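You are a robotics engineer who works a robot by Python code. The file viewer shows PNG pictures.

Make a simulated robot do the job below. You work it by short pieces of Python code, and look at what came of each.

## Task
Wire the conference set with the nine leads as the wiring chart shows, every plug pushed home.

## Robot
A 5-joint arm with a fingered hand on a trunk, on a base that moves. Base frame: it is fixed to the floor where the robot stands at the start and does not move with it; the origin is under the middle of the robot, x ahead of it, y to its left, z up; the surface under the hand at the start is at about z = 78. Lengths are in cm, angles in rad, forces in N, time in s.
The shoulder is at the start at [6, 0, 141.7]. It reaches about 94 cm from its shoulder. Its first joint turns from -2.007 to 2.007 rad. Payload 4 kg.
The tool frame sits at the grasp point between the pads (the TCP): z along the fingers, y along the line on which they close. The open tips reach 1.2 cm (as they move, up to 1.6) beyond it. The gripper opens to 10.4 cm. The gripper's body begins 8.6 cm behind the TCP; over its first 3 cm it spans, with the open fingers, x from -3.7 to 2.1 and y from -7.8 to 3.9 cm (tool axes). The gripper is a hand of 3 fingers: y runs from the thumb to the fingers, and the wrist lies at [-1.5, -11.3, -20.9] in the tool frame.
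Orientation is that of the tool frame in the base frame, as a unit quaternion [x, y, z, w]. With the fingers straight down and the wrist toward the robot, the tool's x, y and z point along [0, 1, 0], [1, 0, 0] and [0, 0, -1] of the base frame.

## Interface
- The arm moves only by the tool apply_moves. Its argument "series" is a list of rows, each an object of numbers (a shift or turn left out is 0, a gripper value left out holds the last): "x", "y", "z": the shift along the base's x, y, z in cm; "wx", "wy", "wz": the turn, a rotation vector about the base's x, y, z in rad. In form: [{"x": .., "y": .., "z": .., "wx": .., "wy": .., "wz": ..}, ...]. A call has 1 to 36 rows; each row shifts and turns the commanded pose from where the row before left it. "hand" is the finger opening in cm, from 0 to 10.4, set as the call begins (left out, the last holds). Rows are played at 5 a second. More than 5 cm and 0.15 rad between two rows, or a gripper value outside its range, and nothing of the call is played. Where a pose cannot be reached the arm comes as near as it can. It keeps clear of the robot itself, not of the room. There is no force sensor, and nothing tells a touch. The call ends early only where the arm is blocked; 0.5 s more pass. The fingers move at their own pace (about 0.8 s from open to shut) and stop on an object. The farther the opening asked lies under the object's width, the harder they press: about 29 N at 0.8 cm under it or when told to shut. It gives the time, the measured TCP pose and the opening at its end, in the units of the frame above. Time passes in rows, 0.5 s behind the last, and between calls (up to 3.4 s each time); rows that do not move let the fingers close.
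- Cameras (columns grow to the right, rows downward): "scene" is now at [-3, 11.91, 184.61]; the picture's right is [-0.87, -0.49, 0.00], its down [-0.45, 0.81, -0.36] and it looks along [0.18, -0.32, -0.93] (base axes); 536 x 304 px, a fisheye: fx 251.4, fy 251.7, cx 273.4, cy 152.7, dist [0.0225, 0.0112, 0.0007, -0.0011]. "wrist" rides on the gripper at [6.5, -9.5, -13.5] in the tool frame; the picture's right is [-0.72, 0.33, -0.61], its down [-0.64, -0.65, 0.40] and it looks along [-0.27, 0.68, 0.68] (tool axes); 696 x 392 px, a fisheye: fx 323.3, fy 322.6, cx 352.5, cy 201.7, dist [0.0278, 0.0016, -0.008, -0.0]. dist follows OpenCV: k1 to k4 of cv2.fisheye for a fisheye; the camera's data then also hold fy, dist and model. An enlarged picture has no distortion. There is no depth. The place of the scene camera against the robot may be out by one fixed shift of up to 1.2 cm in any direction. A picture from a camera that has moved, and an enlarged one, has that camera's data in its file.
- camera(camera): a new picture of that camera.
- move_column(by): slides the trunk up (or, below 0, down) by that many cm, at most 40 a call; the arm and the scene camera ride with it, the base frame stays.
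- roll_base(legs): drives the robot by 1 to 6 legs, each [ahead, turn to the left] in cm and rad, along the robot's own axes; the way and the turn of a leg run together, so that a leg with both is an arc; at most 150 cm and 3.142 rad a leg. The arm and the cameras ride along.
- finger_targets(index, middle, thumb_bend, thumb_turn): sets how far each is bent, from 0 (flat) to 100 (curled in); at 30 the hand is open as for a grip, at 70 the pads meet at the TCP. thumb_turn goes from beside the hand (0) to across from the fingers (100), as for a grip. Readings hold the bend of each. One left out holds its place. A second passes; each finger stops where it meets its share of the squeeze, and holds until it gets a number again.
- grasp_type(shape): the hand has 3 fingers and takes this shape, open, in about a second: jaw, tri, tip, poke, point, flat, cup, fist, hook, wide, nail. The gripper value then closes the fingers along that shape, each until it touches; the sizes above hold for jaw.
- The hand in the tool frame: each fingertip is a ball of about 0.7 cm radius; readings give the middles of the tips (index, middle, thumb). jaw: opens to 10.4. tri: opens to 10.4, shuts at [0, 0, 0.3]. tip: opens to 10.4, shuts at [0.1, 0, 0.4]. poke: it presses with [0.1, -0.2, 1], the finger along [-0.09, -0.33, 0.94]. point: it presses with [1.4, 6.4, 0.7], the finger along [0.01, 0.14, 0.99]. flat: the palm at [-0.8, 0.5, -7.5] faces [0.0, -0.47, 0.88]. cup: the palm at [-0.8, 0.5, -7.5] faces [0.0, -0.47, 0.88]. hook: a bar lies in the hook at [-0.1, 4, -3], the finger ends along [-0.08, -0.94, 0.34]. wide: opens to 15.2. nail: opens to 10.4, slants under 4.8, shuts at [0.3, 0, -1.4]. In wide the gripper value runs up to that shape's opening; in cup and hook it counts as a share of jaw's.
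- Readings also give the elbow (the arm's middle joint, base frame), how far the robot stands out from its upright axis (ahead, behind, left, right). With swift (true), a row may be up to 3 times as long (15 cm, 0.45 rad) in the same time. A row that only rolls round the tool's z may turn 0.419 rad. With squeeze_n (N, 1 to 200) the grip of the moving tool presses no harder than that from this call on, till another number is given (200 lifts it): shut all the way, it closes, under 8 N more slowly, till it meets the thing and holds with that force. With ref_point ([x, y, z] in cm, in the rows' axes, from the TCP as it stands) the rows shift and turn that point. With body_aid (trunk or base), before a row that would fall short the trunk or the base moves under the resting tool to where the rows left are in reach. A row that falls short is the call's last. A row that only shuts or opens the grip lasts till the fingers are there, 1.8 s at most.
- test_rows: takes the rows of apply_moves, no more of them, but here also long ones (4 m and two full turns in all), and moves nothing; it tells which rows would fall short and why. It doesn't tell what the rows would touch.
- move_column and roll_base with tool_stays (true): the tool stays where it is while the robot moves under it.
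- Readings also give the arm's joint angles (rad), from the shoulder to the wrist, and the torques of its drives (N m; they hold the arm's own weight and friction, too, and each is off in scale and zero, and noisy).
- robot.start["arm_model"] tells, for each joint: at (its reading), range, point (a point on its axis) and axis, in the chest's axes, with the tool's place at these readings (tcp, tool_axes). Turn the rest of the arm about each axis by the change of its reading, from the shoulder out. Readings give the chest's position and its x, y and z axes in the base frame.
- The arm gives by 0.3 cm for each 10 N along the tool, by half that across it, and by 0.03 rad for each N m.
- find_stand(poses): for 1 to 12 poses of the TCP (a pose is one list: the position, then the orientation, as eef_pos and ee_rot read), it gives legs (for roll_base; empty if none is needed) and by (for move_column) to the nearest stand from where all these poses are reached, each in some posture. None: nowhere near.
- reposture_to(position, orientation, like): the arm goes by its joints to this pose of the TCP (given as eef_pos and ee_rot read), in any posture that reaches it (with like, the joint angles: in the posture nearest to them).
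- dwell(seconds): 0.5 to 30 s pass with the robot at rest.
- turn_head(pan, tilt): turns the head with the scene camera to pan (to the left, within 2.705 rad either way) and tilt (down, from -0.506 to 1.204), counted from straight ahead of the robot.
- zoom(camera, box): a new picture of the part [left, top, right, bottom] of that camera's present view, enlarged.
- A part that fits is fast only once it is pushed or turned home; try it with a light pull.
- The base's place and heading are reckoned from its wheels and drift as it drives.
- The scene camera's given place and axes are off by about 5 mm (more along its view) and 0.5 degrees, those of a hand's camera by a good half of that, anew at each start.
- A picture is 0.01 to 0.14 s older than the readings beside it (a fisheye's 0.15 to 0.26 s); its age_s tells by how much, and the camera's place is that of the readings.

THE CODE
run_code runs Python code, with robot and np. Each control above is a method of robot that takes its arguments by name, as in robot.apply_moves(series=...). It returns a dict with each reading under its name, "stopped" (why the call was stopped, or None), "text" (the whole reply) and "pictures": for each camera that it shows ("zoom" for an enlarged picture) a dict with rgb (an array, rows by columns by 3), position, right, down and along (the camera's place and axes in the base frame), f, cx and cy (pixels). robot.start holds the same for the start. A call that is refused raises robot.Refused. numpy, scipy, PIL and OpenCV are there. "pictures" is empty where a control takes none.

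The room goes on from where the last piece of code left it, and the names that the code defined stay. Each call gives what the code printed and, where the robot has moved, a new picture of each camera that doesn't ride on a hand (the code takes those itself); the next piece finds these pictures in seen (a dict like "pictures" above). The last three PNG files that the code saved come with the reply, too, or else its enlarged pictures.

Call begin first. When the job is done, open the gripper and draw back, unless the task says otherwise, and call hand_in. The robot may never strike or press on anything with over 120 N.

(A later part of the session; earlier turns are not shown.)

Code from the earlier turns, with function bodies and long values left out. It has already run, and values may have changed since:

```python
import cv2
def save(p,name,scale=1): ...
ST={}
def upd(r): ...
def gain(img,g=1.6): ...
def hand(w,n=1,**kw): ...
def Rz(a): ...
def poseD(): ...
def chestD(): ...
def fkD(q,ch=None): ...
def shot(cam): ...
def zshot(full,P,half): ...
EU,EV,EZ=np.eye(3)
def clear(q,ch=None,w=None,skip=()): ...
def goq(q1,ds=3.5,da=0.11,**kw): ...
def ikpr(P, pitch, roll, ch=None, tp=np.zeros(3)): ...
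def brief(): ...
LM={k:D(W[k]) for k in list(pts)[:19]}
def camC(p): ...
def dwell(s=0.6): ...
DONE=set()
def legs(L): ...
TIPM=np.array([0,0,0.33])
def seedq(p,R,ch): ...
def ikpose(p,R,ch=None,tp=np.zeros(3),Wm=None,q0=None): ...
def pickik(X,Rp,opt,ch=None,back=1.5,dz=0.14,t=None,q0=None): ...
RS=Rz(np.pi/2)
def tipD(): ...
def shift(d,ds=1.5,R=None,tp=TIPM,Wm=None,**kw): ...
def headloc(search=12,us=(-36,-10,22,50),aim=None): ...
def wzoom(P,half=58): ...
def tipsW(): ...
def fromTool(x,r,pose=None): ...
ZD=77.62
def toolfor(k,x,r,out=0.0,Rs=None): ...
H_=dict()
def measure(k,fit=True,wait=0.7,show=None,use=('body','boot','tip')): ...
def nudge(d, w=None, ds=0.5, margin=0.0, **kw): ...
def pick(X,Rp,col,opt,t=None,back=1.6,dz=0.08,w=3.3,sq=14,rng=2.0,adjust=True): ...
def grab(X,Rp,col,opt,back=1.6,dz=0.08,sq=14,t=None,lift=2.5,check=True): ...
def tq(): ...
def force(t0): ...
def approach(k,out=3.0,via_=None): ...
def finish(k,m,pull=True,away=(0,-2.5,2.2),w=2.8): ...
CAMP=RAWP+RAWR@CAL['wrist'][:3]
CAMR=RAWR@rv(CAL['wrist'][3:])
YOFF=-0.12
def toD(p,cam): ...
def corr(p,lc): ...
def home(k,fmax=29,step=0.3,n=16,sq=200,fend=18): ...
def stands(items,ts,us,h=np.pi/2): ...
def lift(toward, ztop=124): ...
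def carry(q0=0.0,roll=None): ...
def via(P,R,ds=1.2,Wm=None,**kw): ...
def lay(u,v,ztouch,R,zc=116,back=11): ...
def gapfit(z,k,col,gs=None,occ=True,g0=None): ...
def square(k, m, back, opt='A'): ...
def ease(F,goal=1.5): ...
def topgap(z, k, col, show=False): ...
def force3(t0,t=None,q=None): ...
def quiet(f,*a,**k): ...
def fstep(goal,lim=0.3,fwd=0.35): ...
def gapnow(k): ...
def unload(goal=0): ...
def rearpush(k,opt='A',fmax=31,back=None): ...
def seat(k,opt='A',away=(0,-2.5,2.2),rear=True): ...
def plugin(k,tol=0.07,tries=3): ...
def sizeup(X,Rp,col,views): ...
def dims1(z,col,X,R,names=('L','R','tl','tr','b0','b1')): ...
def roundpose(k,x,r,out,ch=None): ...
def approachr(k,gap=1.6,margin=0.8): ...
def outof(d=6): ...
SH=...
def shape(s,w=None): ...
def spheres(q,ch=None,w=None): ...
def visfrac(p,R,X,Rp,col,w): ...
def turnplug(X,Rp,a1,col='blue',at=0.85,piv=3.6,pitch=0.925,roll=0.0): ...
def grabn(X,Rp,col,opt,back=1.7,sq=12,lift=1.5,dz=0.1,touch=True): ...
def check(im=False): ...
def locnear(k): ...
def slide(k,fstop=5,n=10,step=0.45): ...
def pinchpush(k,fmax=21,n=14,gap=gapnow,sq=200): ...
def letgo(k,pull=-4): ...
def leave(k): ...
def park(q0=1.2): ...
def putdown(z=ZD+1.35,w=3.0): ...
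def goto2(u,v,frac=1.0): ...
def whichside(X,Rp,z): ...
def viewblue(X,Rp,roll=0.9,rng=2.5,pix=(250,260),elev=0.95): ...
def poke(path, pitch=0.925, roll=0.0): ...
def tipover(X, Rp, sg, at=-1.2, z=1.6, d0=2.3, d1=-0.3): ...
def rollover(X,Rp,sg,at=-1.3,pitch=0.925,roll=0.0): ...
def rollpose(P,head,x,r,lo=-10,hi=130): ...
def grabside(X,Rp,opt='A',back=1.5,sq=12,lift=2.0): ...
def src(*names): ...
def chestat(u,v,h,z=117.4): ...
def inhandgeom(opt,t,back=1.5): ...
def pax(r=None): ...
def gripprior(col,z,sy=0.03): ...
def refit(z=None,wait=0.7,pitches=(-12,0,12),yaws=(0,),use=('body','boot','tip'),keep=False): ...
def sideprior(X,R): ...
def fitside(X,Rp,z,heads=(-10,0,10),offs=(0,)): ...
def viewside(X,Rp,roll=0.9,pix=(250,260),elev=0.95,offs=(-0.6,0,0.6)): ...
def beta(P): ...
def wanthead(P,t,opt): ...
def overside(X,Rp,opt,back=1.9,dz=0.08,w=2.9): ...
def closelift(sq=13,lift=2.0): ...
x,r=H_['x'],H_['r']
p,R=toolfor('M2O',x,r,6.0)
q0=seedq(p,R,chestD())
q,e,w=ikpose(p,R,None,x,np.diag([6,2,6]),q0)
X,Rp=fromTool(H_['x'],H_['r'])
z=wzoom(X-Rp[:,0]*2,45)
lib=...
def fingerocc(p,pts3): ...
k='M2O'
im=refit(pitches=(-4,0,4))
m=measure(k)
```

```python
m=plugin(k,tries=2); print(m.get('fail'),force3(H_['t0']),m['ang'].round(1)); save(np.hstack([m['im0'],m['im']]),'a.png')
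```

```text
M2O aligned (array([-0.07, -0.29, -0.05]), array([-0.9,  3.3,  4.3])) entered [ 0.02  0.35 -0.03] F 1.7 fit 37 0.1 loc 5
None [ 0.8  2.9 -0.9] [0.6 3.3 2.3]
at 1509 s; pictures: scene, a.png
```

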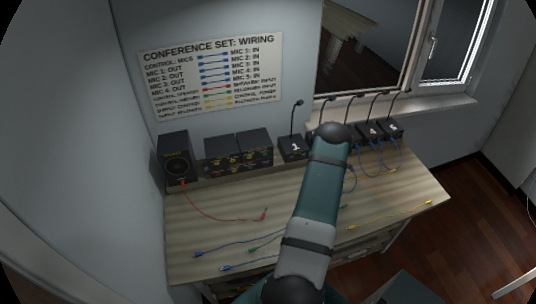

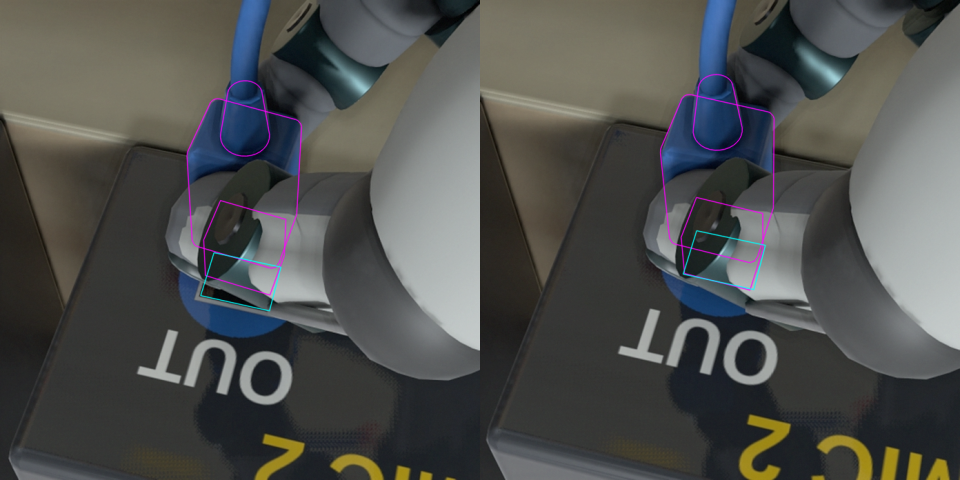

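```python
lib='''
def gapB(k):
    H_['inside']=True; m=quiet(measure,k,use=('body','boot')); z=m['z']; p,R=z['tool']; m['T']=(p+(z['tips'][[0,2]]+[0,YOFF,0])@R.T-m['X'])@RS
    m['F3']=force3(H_['t0']); m['F']=m['F3'][1]; return m
def pushB(k,fmax=21,n=14,sq=200):
    hand(0,squeeze_n=sq); m=gapB(k); log=[]
    for i in range(n):
        log.append((round(float(m['gap']),2),round(float(m['T'][0][0]),2),*m['F3'].tolist()))
        if ST['grip_width']<0.25 or m['F']>fmax or (m['F']>10 and m['T'][0][0]>-1.1) or (m['gap']<0.15 and m['F']>15): break
        fstep([0,min(fmax+3,max(m['F'],0)+8),0]); m=gapB(k)
    print(' push',log); return m
'''
open('/workdir/runs/start0/lib46.py','w').write(lib); exec(lib)
nudge([0,0.3,0],ds=0.2); m=pushB(k); save(m['im'],'a.png')
```

```text
push [(1.11, -1.29, -0.4, 5.0, 0.7), (1.13, -1.19, 0.3, 11.4, -0.8), (1.12, -1.1, 1.2, 17.2, -0.8), (0.83, -1.16, 2.1, 19.0, -1.2), (0.73, -1.13, 1.8, 21.7, -2.0)]
at 1516 s; pictures: scene, a.png
```

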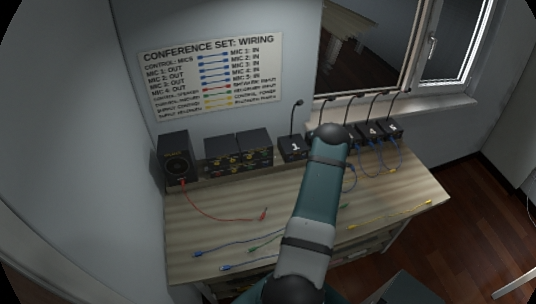

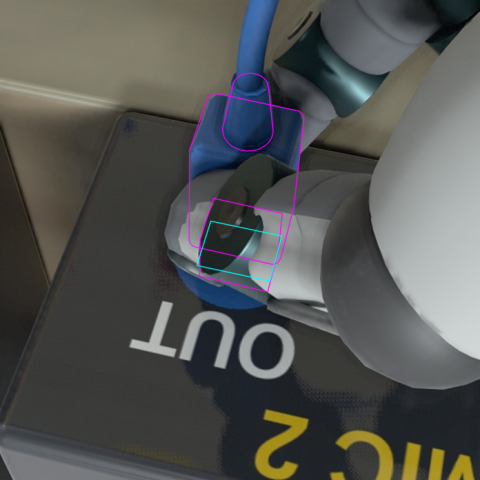

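```python
H_['inside']=False; H_['r']=H_['r0'].copy(); H_['x']=TIPM+H_['r'][:,0]*1.75
im=refit(pitches=(-4,0,4),use=('body','boot')); m=measure(k,use=('body','boot')); print(force3(H_['t0']))
p,R=m['tool']; print('pinch at',(p+R@(TIPM+[0,YOFF,0])-LM[k]).round(2))
save(np.hstack([im,m['im']]),'a.png')
```

```text
inhand t 54 skew -0.9 twist 4.1 dx [-0.38 -0.15  0.16] tips [-1.45 -0.01 -1.11] [-1.57 -0.08  0.99] w 0.52 38 30 0.113
M2O du -0.04 dz -0.09 depth 1.14 gap 0.22 | yaw -1.9 pitch 3.4 roll 2.6 | slip [ 0.1   0.03 -0.01] n 37 0.127 loc 5 0.03 [ 0.28  0.2  -0.17] w 0.58
[ 1.  18.3 -2.3]
pinch at [-0.16 -1.69 -0.21]
at 1518 s; pictures: scene, a.png
```

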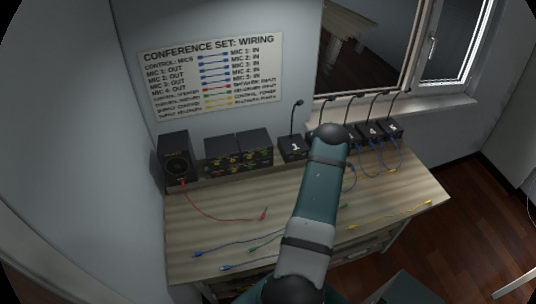

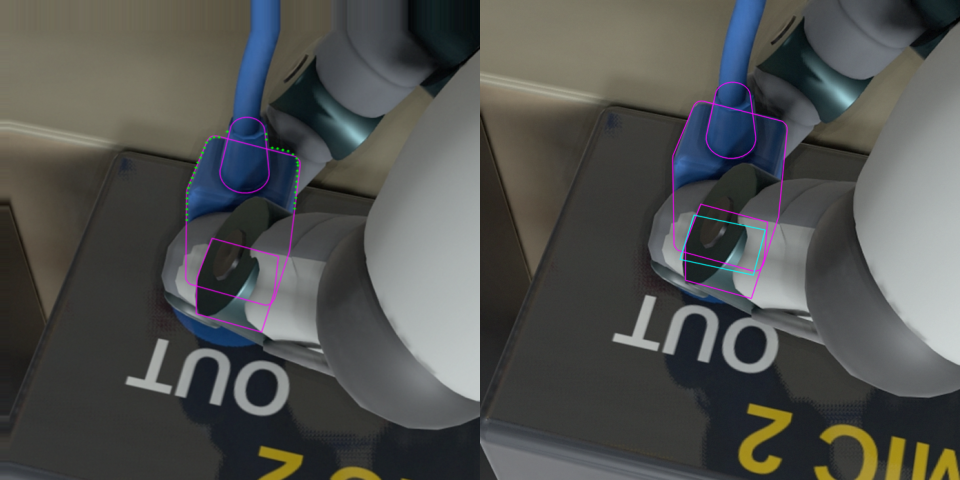

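```python
lib='''
def goA(k,col,t=None,opt='A',off=(0,-1.5,3.0),back=1.6):
    # the open hand near a seated plug, in the level pinch that suits this stand
    q,e,tt,w=pickik(LM[k],RS,opt,back=back,dz=0); p,R=fkD(q); P=p+R@TIPM+np.array(off,float)
    q1,e,w=ikpose(P-R@TIPM,R,None,TIPM,None,q); q2,e,w=ikpose(P+[0,-3,3]-R@TIPM,R,None,TIPM,None,q)
    print('t',round(tt),clear(q1),clear(q2)); goq(q2,ds=2); goq(q1,ds=1.5,margin=0.5); H_['col']=col; dwell(0.6); H_['t0']=tq()
'''
open('/workdir/runs/start0/lib47.py','w').write(lib); exec(lib)
print(unload(-2)); hand(2.9); shift(-4*poseD()[1][:,2],margin=-0.1,Wm=np.eye(3)*3); shift([-1,-3,5],Wm=np.eye(3)*2)
H_.clear(); goA(k,'blue'); m=gapnow(k); print(m['gap'],m['tg']); save(m['im'],'a.png'); save(gain(shot('wrist')['rgb']),'b.png')
```

```text
[-0.2 -2.7 -0.1]
t 73 (2.35, 'tip', 'mics') (5.61, 'tip', 'mics')
-0.09999999999999432 0.64
at 1535 s; pictures: scene, a.png, b.png
```

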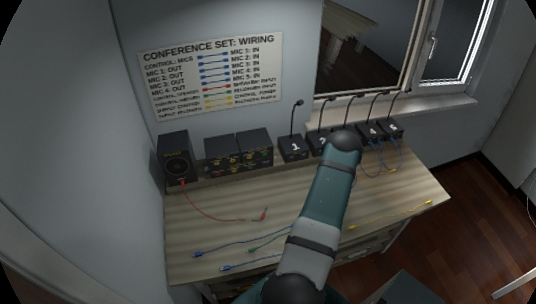

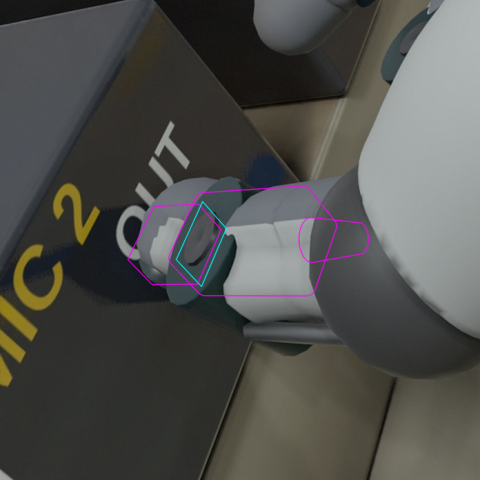

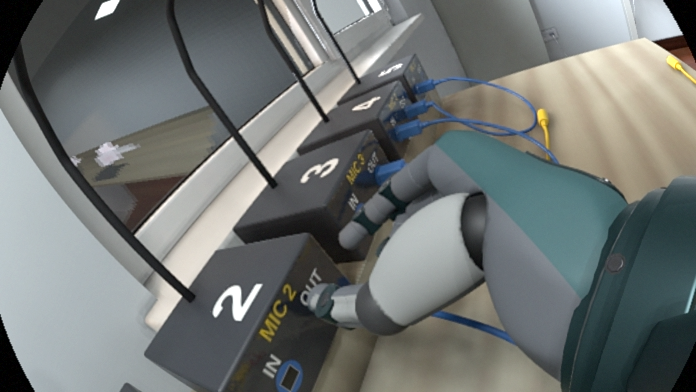

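```python
shift([0,0,-3.0],ds=0.8,margin=0.3); m=gapnow(k); print(m['gap'],m['tg'],m['T'].round(2),m['F3']); save(m['im'],'a.png')
```

```text
0.2903184684094242 0.42 [[-2.64 -2.44 -0.11]
 [-2.72  2.02 -0.09]] [ 0.2  0.3 -0.2]
at 1537 s; pictures: scene, a.png
```

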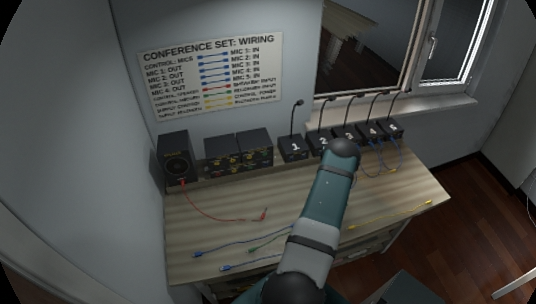

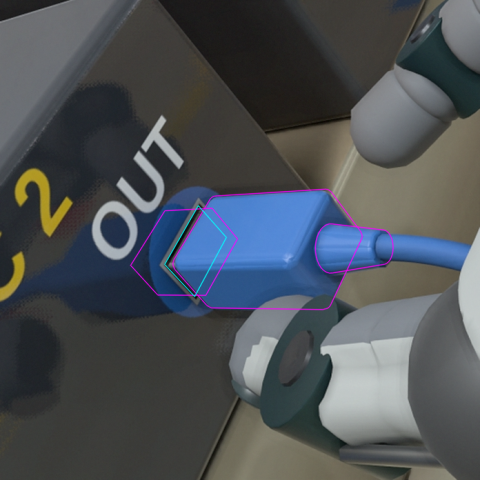

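```python
m=rearpush(k); save(m['im'],'a.png')
```

```text
rear [(0.29, -1.5, 6.4, -0.4), (0.28, -2.1, 12.3, 1.1), (0.11, -2.7, 19.0, -0.3), (0.11, -1.6, 26.6, -0.5), (0.12, -1.5, 29.3, -1.6)]
M2O after rear push: gap 0.13 top 0.19
at 1554 s; pictures: scene, a.png
```

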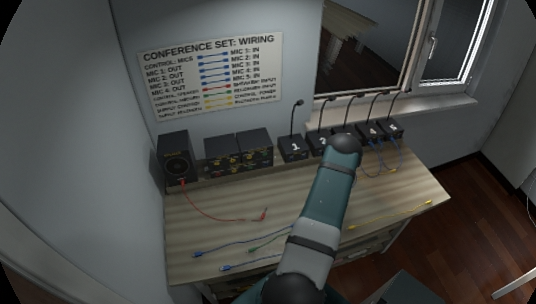

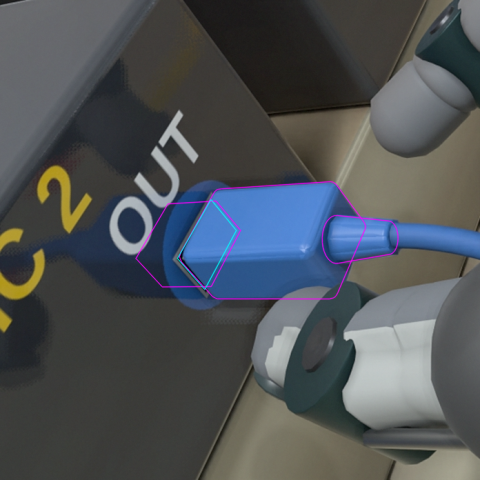

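```python
shift([0,0,3.5],ds=1.0,margin=-0.1,Wm=np.eye(3)*3); shift([0,-3,3],Wm=np.eye(3)*2); DONE.add(k); H_.clear()
Xa_,Ra_,sa,ima=viewblue(np.array([24.0,67.0,ZD+.6]),Rz(np.radians(95)),rng=3.5); save(ima,'a.png'); save(gain(shot('wrist')['rgb']),'b.png')
```

```text
flat 0.95 0.67 [28.99 69.4  78.23] heading 77.2
at 1559 s; pictures: scene, a.png, b.png
```

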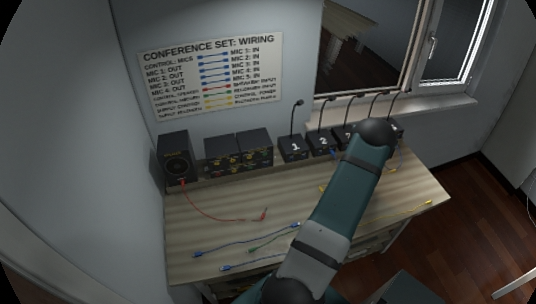

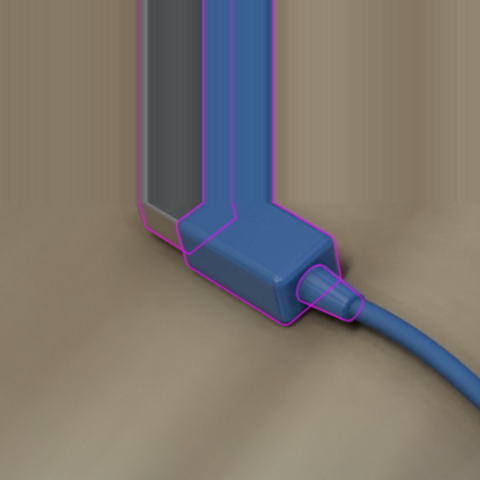

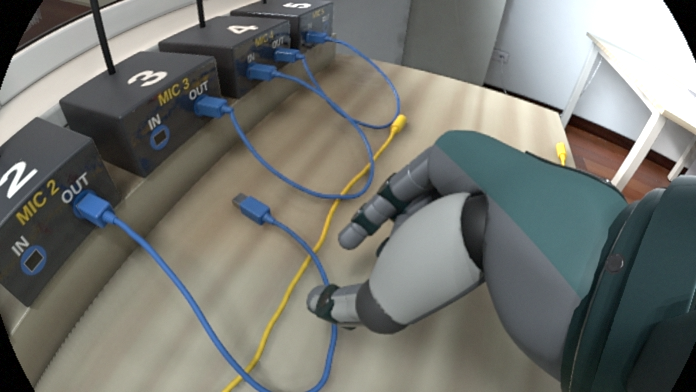

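```python
shift([0,-2,3],Wm=np.eye(3)*2); legs([[4.0,0]]); headloc(search=2); brief()
Xa,Ra,sa,ima=viewblue(Xa_,Ra_,rng=1.0)
X1,R1=turnplug(Xa,Ra,np.radians(102),piv=5.0); hand(3.2)
Xa,Ra,sa,im=viewblue(X1,Rz(np.radians(90)),rng=1.5); save(np.hstack([ima,im]),'a.png')
print(pickik(Xa,Ra,'A')[2:],pickik(LM['M3I']-EV,RS,'A')[2:])
```

```text
headloc (19.1, 0, 0.0, -0.2, 0.0) 54 54 0.05 moved [0.053 0.018 0.001] stand [-23.074  11.516   2.031]
t 1562.6 tcp [21.32 59.69 87.24] q [ 1.349  0.918  1.822 -0.45   0.887] w 2.74 stand [-23.074  11.516   2.031] z 117.44
flat 0.93 0.55 [29.19 69.71 78.26] heading 77.8
flat 0.94 0.64 [28.56 70.09 78.27] heading 85.7
(np.float64(48.7933959303651), array([0., 0., 0.])) (np.float64(46.49497399339649), array([0., 0., 0.]))
at 1577 s; pictures: scene, a.png
```

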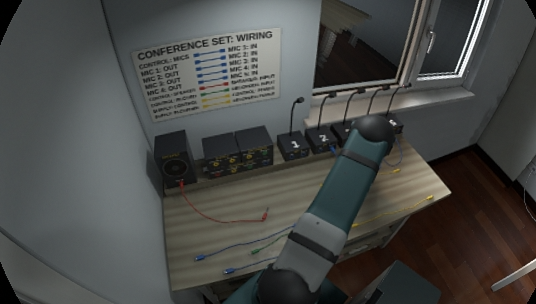

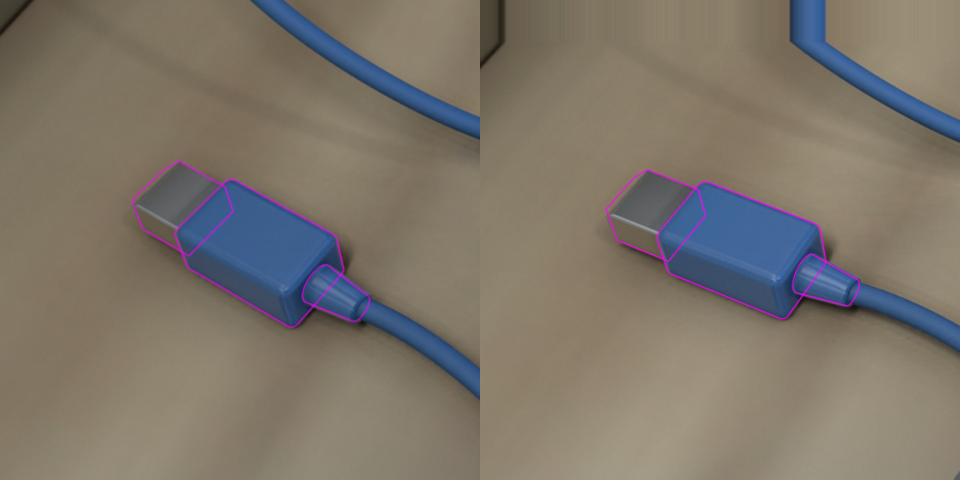

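```python
k='M3I'; X,Rp,im=pick(Xa,Ra,'blue','A',w=3.0,rng=1.0); ims=grab(X,Rp,'blue','A',back=1.7,sq=14); save(np.hstack([im]+ims),'a.png'); brief()
```

```text
grasp t 48.8 err 0.0 hover [-0.  -4.   2.4] 0.88 clear (1.06, 'f', 'desk')
plug [28.57 70.07 78.23] rpy [ 0.2  0.9 85.6] seed 0.94 109 107 0.039
t 48.8 tips in plug axes [-1.5  -1.97  0.16] [-1.58  2.49  0.28]
plug [28.64 70.02 78.2 ] rpy [-0.3  0.7 85.6] seed 0.94 74 72 0.074
  centring [0.23 0.12 0.08]
inhand x [ 0.82 -0.01  1.53] d [0.621 0.026 0.784] dx [-0.02  0.14  0.13] drot [-0.5  2.7 -1.3] tips [-1.34 -1.37  0.24] [-1.5   1.16  0.3 ] w 1.61 71 62 0.105
t 1590.2 tcp [28.36 68.21 81.42] q [ 1.323  1.295  1.323 -0.497  1.082] w 1.61 stand [-23.107  11.381   2.031] z 117.3
at 1590 s; pictures: scene, a.png
```

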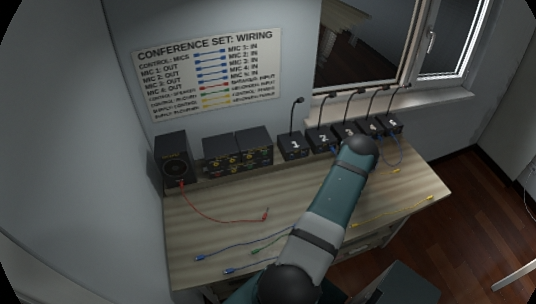

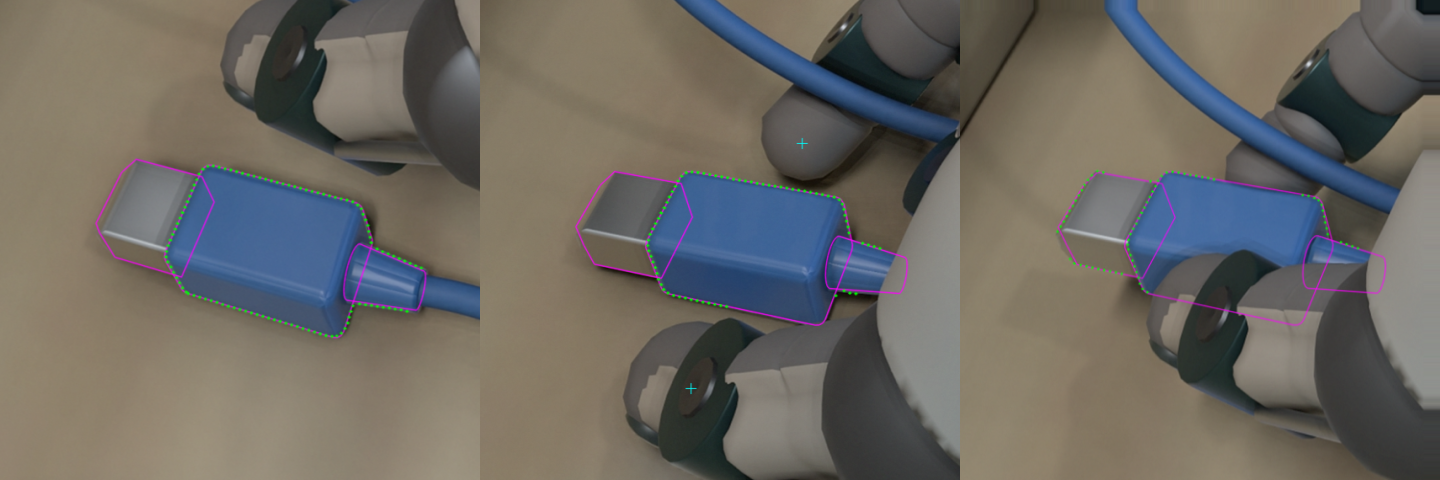

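```python
f=shot('wrist'); save(cv2.resize(gain(f['rgb']),None,fx=2,fy=2),'a.png'); print({k_:v for k_,v in ST.items() if k_ not in('pictures','text')})
save(gain(zshot(shot('scene'),[33,64,82],36)['rgb']),'b.png')
```

```text
{'eef_pos': [58.64, -49.4, 81.8], 'ee_rot': [0.896, -0.162, 0.407, 0.077], 'grip_width': 1.61, 'shape': 'tip', 'bend': [65.0, 100.0, 65.0, 100.0], 'fingertips': [[0.16, 1.32, 0.3], [-0.77, -0.21, -5.81], [0.14, -1.21, 0.2]], 'joint angles': [1.323, 1.295, 0.0, 1.323, 0.0, -0.497, 1.082], 'joint torques': [0.05, -23.34, 0.26, -6.21, -0.2, -0.94, 0.13], 'elbow': [38.4, -13.71, 123.01], 'robot x, y, heading': [18.99, 16.18, 0.173], 'chest position': [18.78, 16.09, 117.3], 'chest axes': [[0.9852, 0.1714, 0.0], [-0.1714, 0.9852, 0.0001], [0.0, -0.0001, 1.0]], 'stands out': [30.2, 28.6, 32.6, 74.2], 'head pan, tilt': [-0.778, 0.784], 'time_s': 1590.2, 'trunk travel left (down, up)': [-68.7, 30.3]}
at 1590 s; pictures: a.png, b.png
```

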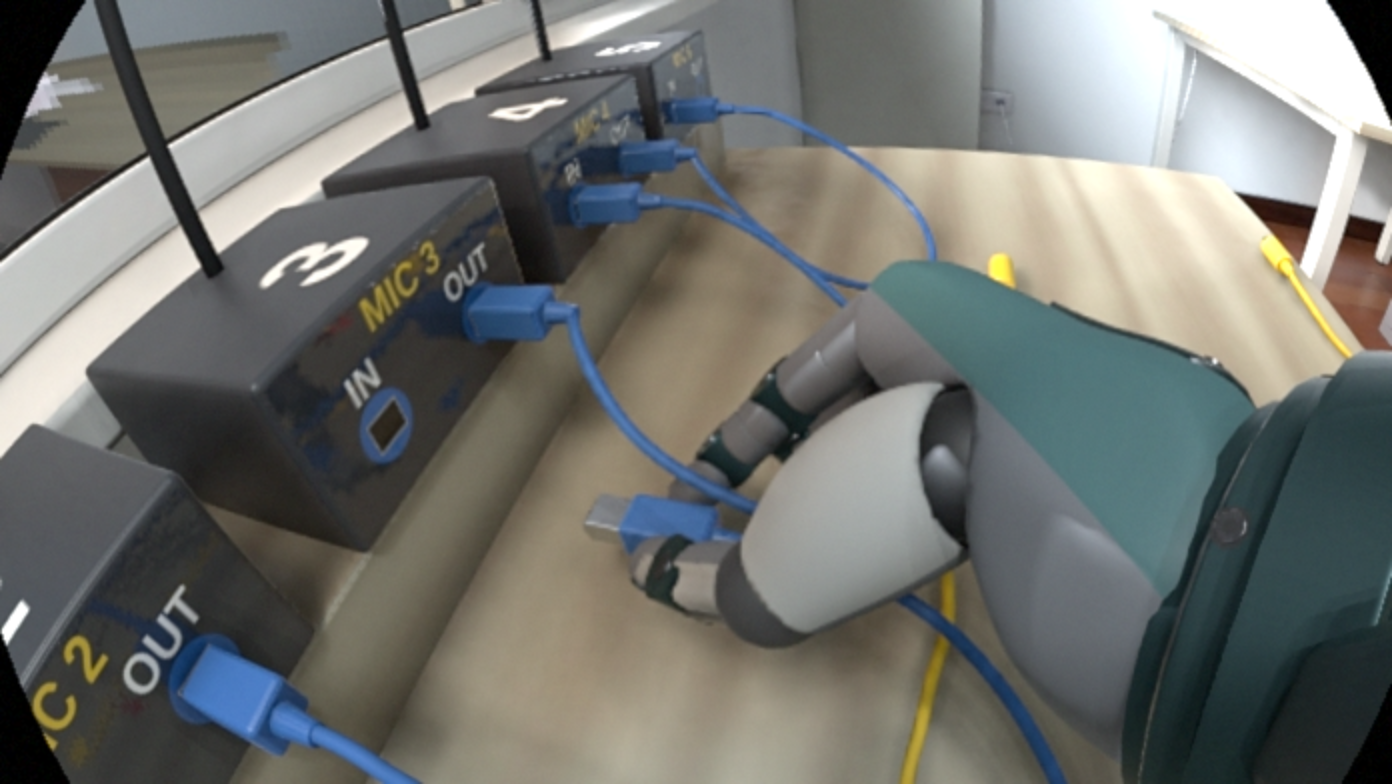

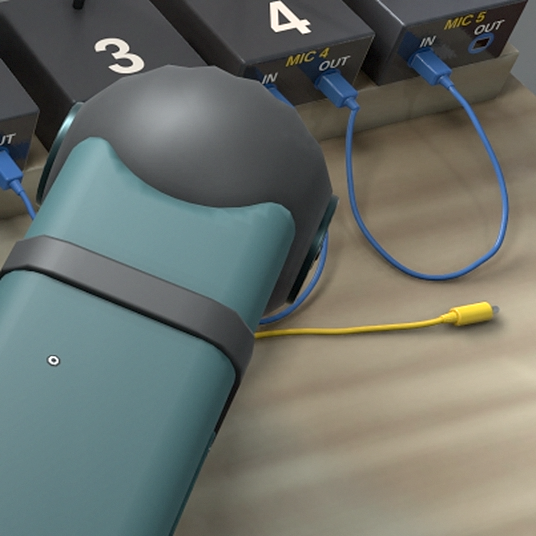

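```python
approach(k); im=refit(pitches=(-5,0,5)); H_['r0']=H_['r'].copy(); m=measure(k); save(np.hstack([im,m['im']]),'a.png'); save(gain(shot('wrist')['rgb']),'b.png')
```

```text
inhand t 51 skew 1.5 twist -0.0 dx [ 0.01 -0.02 -0.02] tips [-1.38 -1.33  0.15] [-1.51  1.3   0.32] w 1.61 83 70 0.081
M3I du 0.34 dz 0.20 depth -1.06 gap 2.41 | yaw -4.1 pitch -1.6 roll -1.4 | slip [ 0.   -0.01 -0.01] n 83 0.095 loc 5 0.03 [ 0.28  0.31 -0.04] w 1.61
at 1594 s; pictures: scene, a.png, b.png
```

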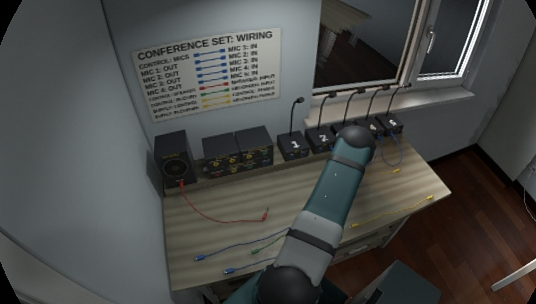

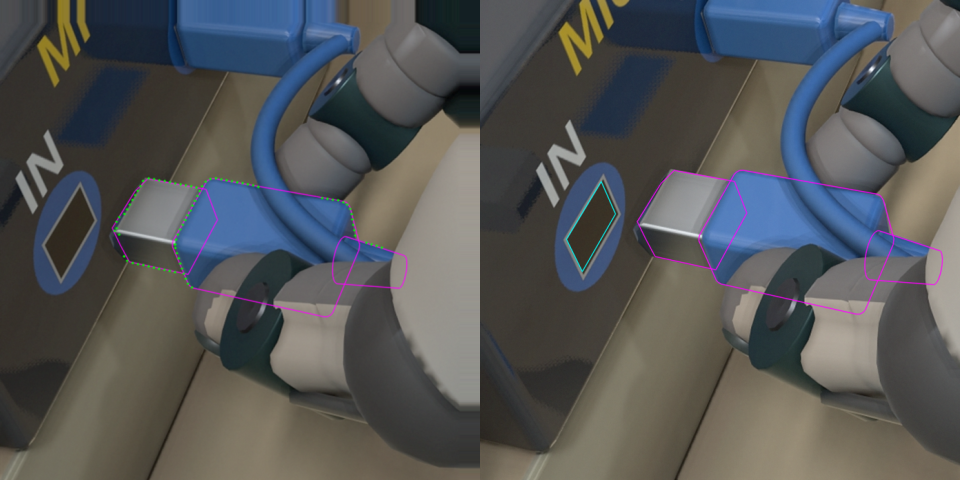

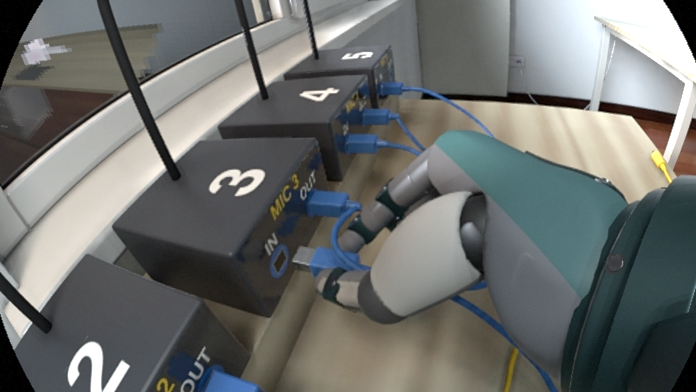

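```python
legs([[-4.0,0]]); headloc(search=2); approach(k); m=plugin(k,tries=2); print(m.get('fail'),force3(H_['t0'])); save(np.hstack([m['im0'],m['im']]),'a.png')
```

```text
headloc (20.7, 0, 0.0, 0.2, 0.0) 61 61 0.04 moved [-0.059 -0.035 -0.002] stand [-21.527   7.962   2.029]
M3I aligned (array([-0.04, -0.31,  0.07]), array([-0.7,  0.7, -0.9])) entered [ 0.02  0.34 -0.07] F 4.6 fit 55 0.091 loc 4
None [-3.1  1.2  1.9]
at 1606 s; pictures: scene, a.png
```

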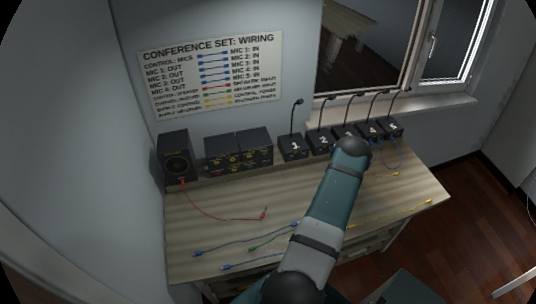

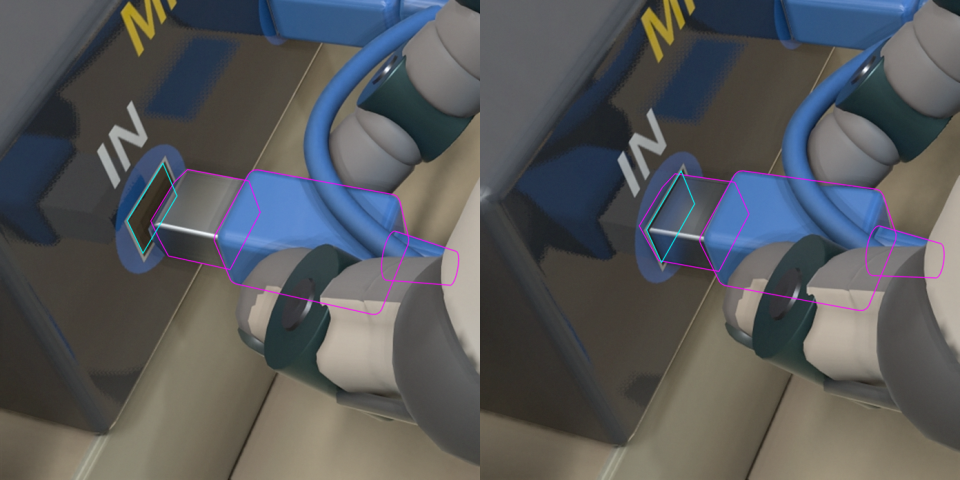

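```python
nudge([0,0.3,0],ds=0.2); m=pinchpush(k,fmax=19); m=letgo(k,-2); im=m['im']
shift(-3.5*poseD()[1][:,2],margin=-0.1,Wm=np.eye(3)*3,ds=0.7); shift([0,0,3],ds=0.8,Wm=np.eye(3)*3); dwell(0.6); save(im,'a.png'); save(gain(shot('wrist')['rgb']),'b.png')
```

```text
pinch [(0.65, 0.68, -1.2, 2.4, -0.0), (0.11, 0.65, -1.1, 8.2, 0.2), (0.11, 0.51, 2.5, 13.4, -1.3), (0.12, 0.37, 0.3, 13.8, -0.5), (0.12, 0.37, 1.7, 20.4, -1.8)]
M3I pull [-2.9 -3.2  1.8] gap 0.31 top 0.35
at 1621 s; pictures: scene, a.png, b.png
```

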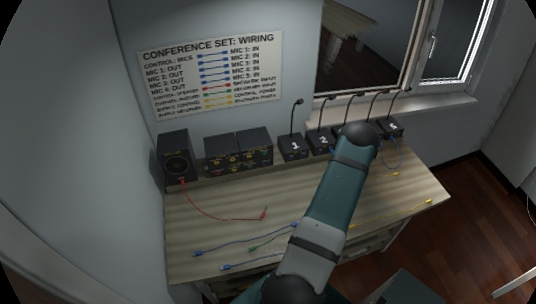

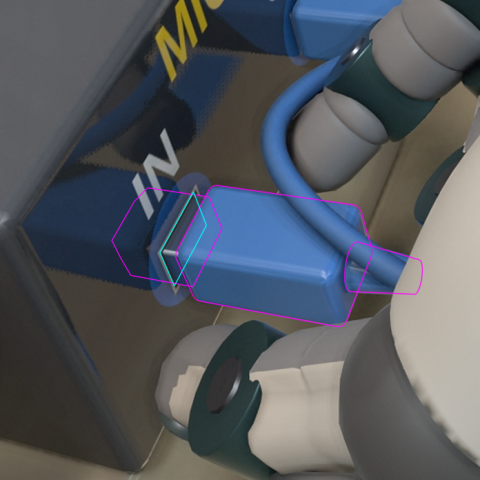

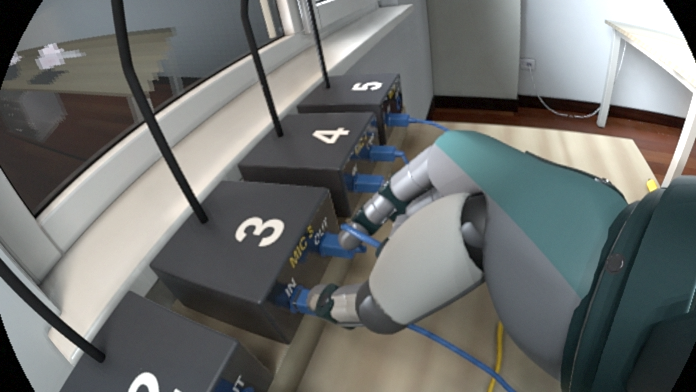

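```python
z=wzoom(np.array([370,240.]),90); save(gain(z['rgb']),'a.png'); print(force3(H_['t0']),tipsW().round(1)); brief()
save(gain(zshot(shot('scene'),[36,64,84],40)['rgb']),'b.png')
```

```text
[-2.1 -1.2  3.7] [[29.5 71.6 90.6]
 [27.1 67.1 93. ]
 [25.1 71.5 90.6]]
t 1620.8 tcp [27.4  71.3  90.83] q [ 1.234  1.126  1.349 -0.379  1.112] w 2.92 stand [-21.319   7.929   2.029] z 117.53
at 1621 s; pictures: a.png, b.png
```

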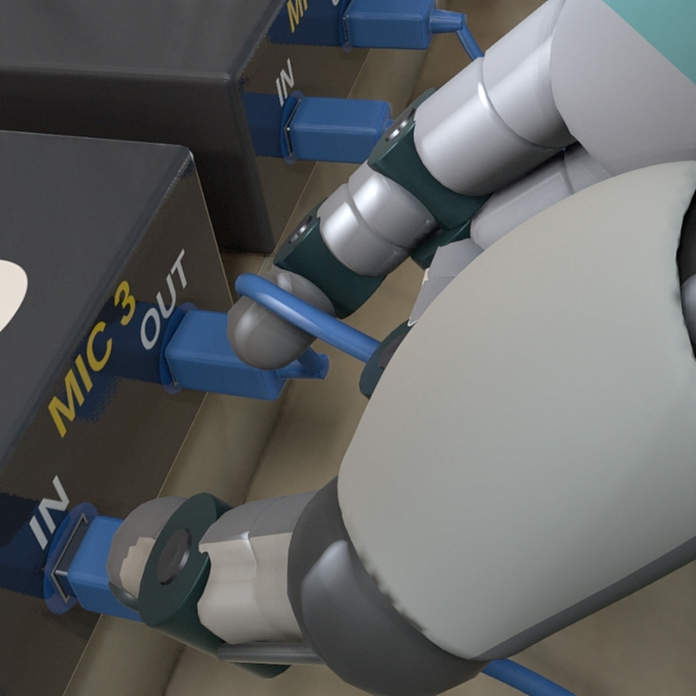

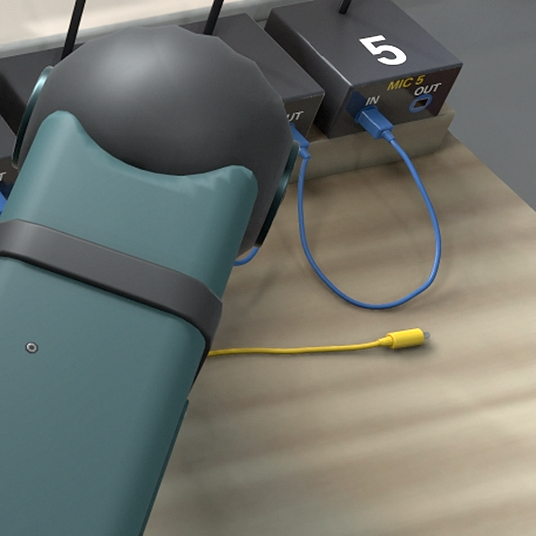

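```python
shift([0.5,-3.0,0.8],ds=0.6,Wm=np.eye(3)*3); dwell(0.8); save(cv2.resize(gain(shot('wrist')['rgb']),None,fx=1.6,fy=1.6),'a.png')
```

```text
at 1623 s; pictures: scene, a.png
```

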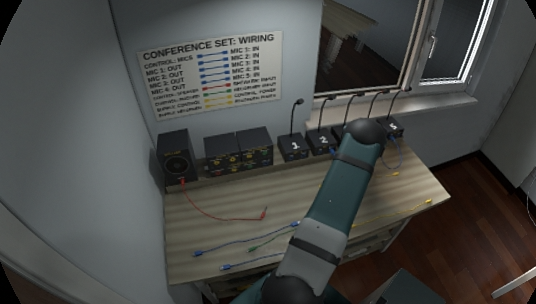

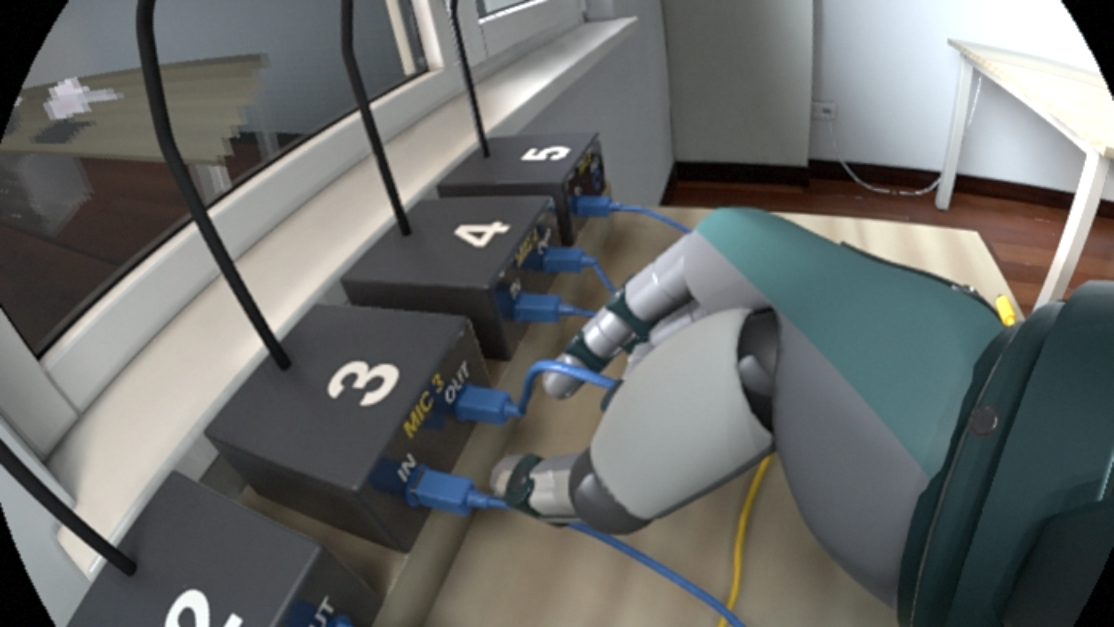

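```python
upd(robot.finger_targets(middle=50)); P=tipD(); q=ikpr(P+[1.5,0,0],1.05,0.35,tp=TIPM); print(q.round(2),clear(q)); goq(q,ds=1.0,da=0.06); dwell(1.0)
save(cv2.resize(gain(shot('wrist')['rgb']),None,fx=1.6,fy=1.6),'a.png')
```

```text
[1.26 1.26 0.72 0.64 0.35] (6.14, 'tip', 'mics')
at 1629 s; pictures: scene, a.png
```

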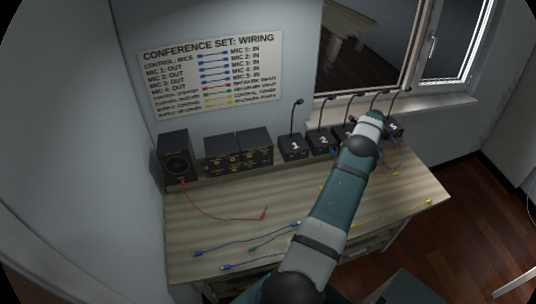

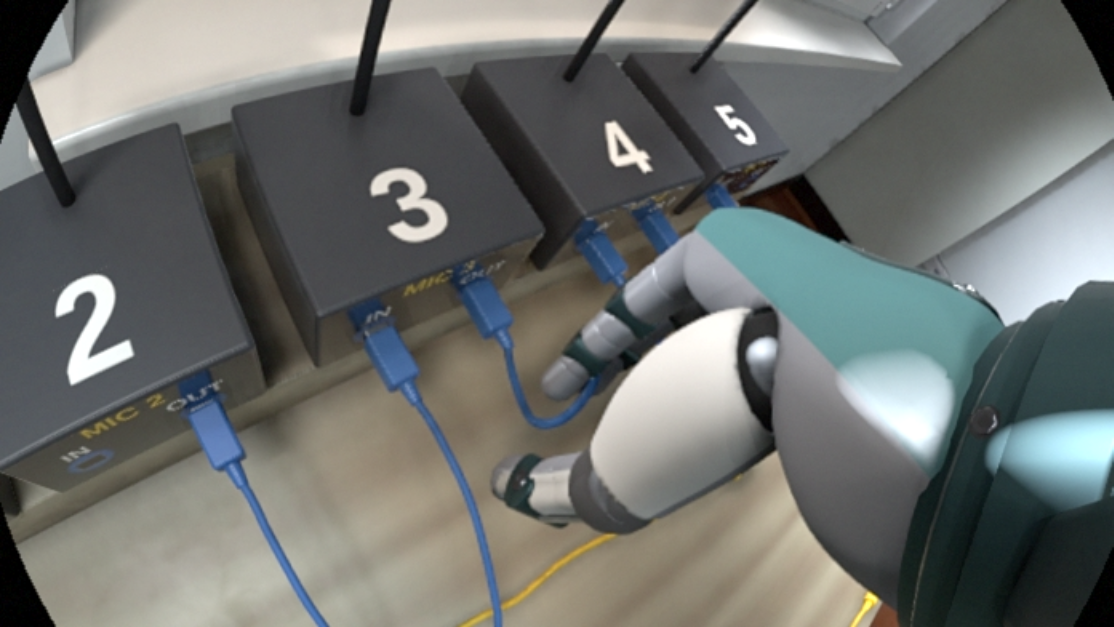

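```python
shift([-1,-2,4],ds=0.8,Wm=np.eye(3)*2); dwell(0.8); a=gain(shot('wrist')['rgb']); shift([-5,-3,0],ds=1.0,Wm=np.eye(3)*2); dwell(0.8)
save(np.vstack([a,gain(shot('wrist')['rgb'])]),'a.png')
```

```text
at 1634 s; pictures: scene, a.png
```

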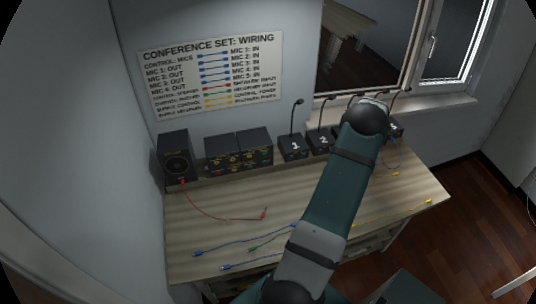

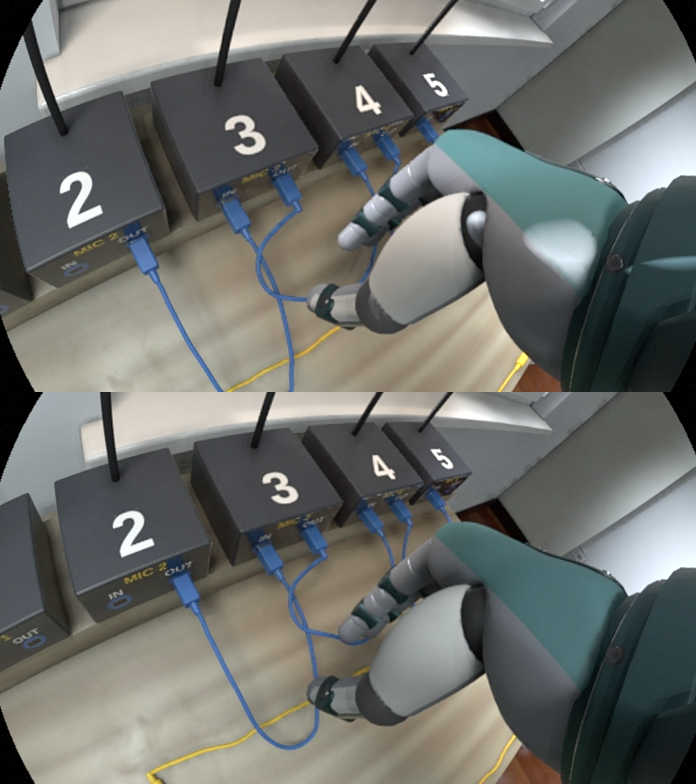

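```python
shape('tip',2.7); H_.clear(); goA(k,'blue',off=(0,-1.5,3.5)); shift([0,0,-3.5],ds=0.7,margin=0.3); m=gapnow(k); print(m['gap'],m['tg'],m['T'].round(2),m['F3']); save(m['im'],'a.png')
```

```text
t 54 (2.35, 'tip', 'mics') (5.8, 'tip', 'mics')
0.310659009868516 0.34 [[-2.24 -2.14  0.08]
 [-2.38  2.    0.06]] [-0.2 -0.6  0.2]
at 1643 s; pictures: scene, a.png
```

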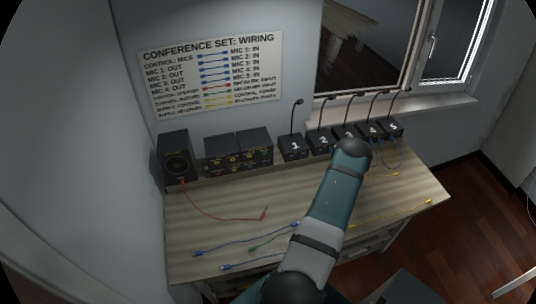

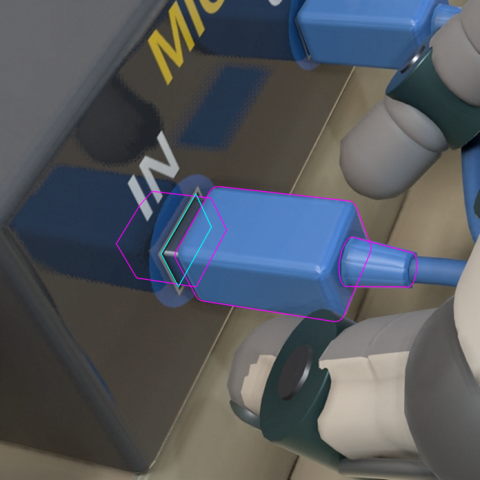

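```python
m=rearpush(k); save(m['im'],'a.png')
if m['gap']<0.15:
    shift([0,0,3.5],ds=0.8,margin=-0.1,Wm=np.eye(3)*3); shift([0,-2,3],Wm=np.eye(3)*2); DONE.add(k); dwell(0.6); save(gain(shot('wrist')['rgb']),'b.png')
```

```text
rear [(0.31, -1.1, 10.5, -1.1), (0.26, -1.8, 10.9, 0.3), (0.24, -2.0, 18.3, 0.1), (0.25, -3.0, 23.1, 0.1), (0.1, -2.7, 30.8, -0.6), (0.09, 0.2, 33.5, -1.3)]
M3I after rear push: gap 0.09 top 0.16
at 1666 s; pictures: scene, a.png, b.png
```

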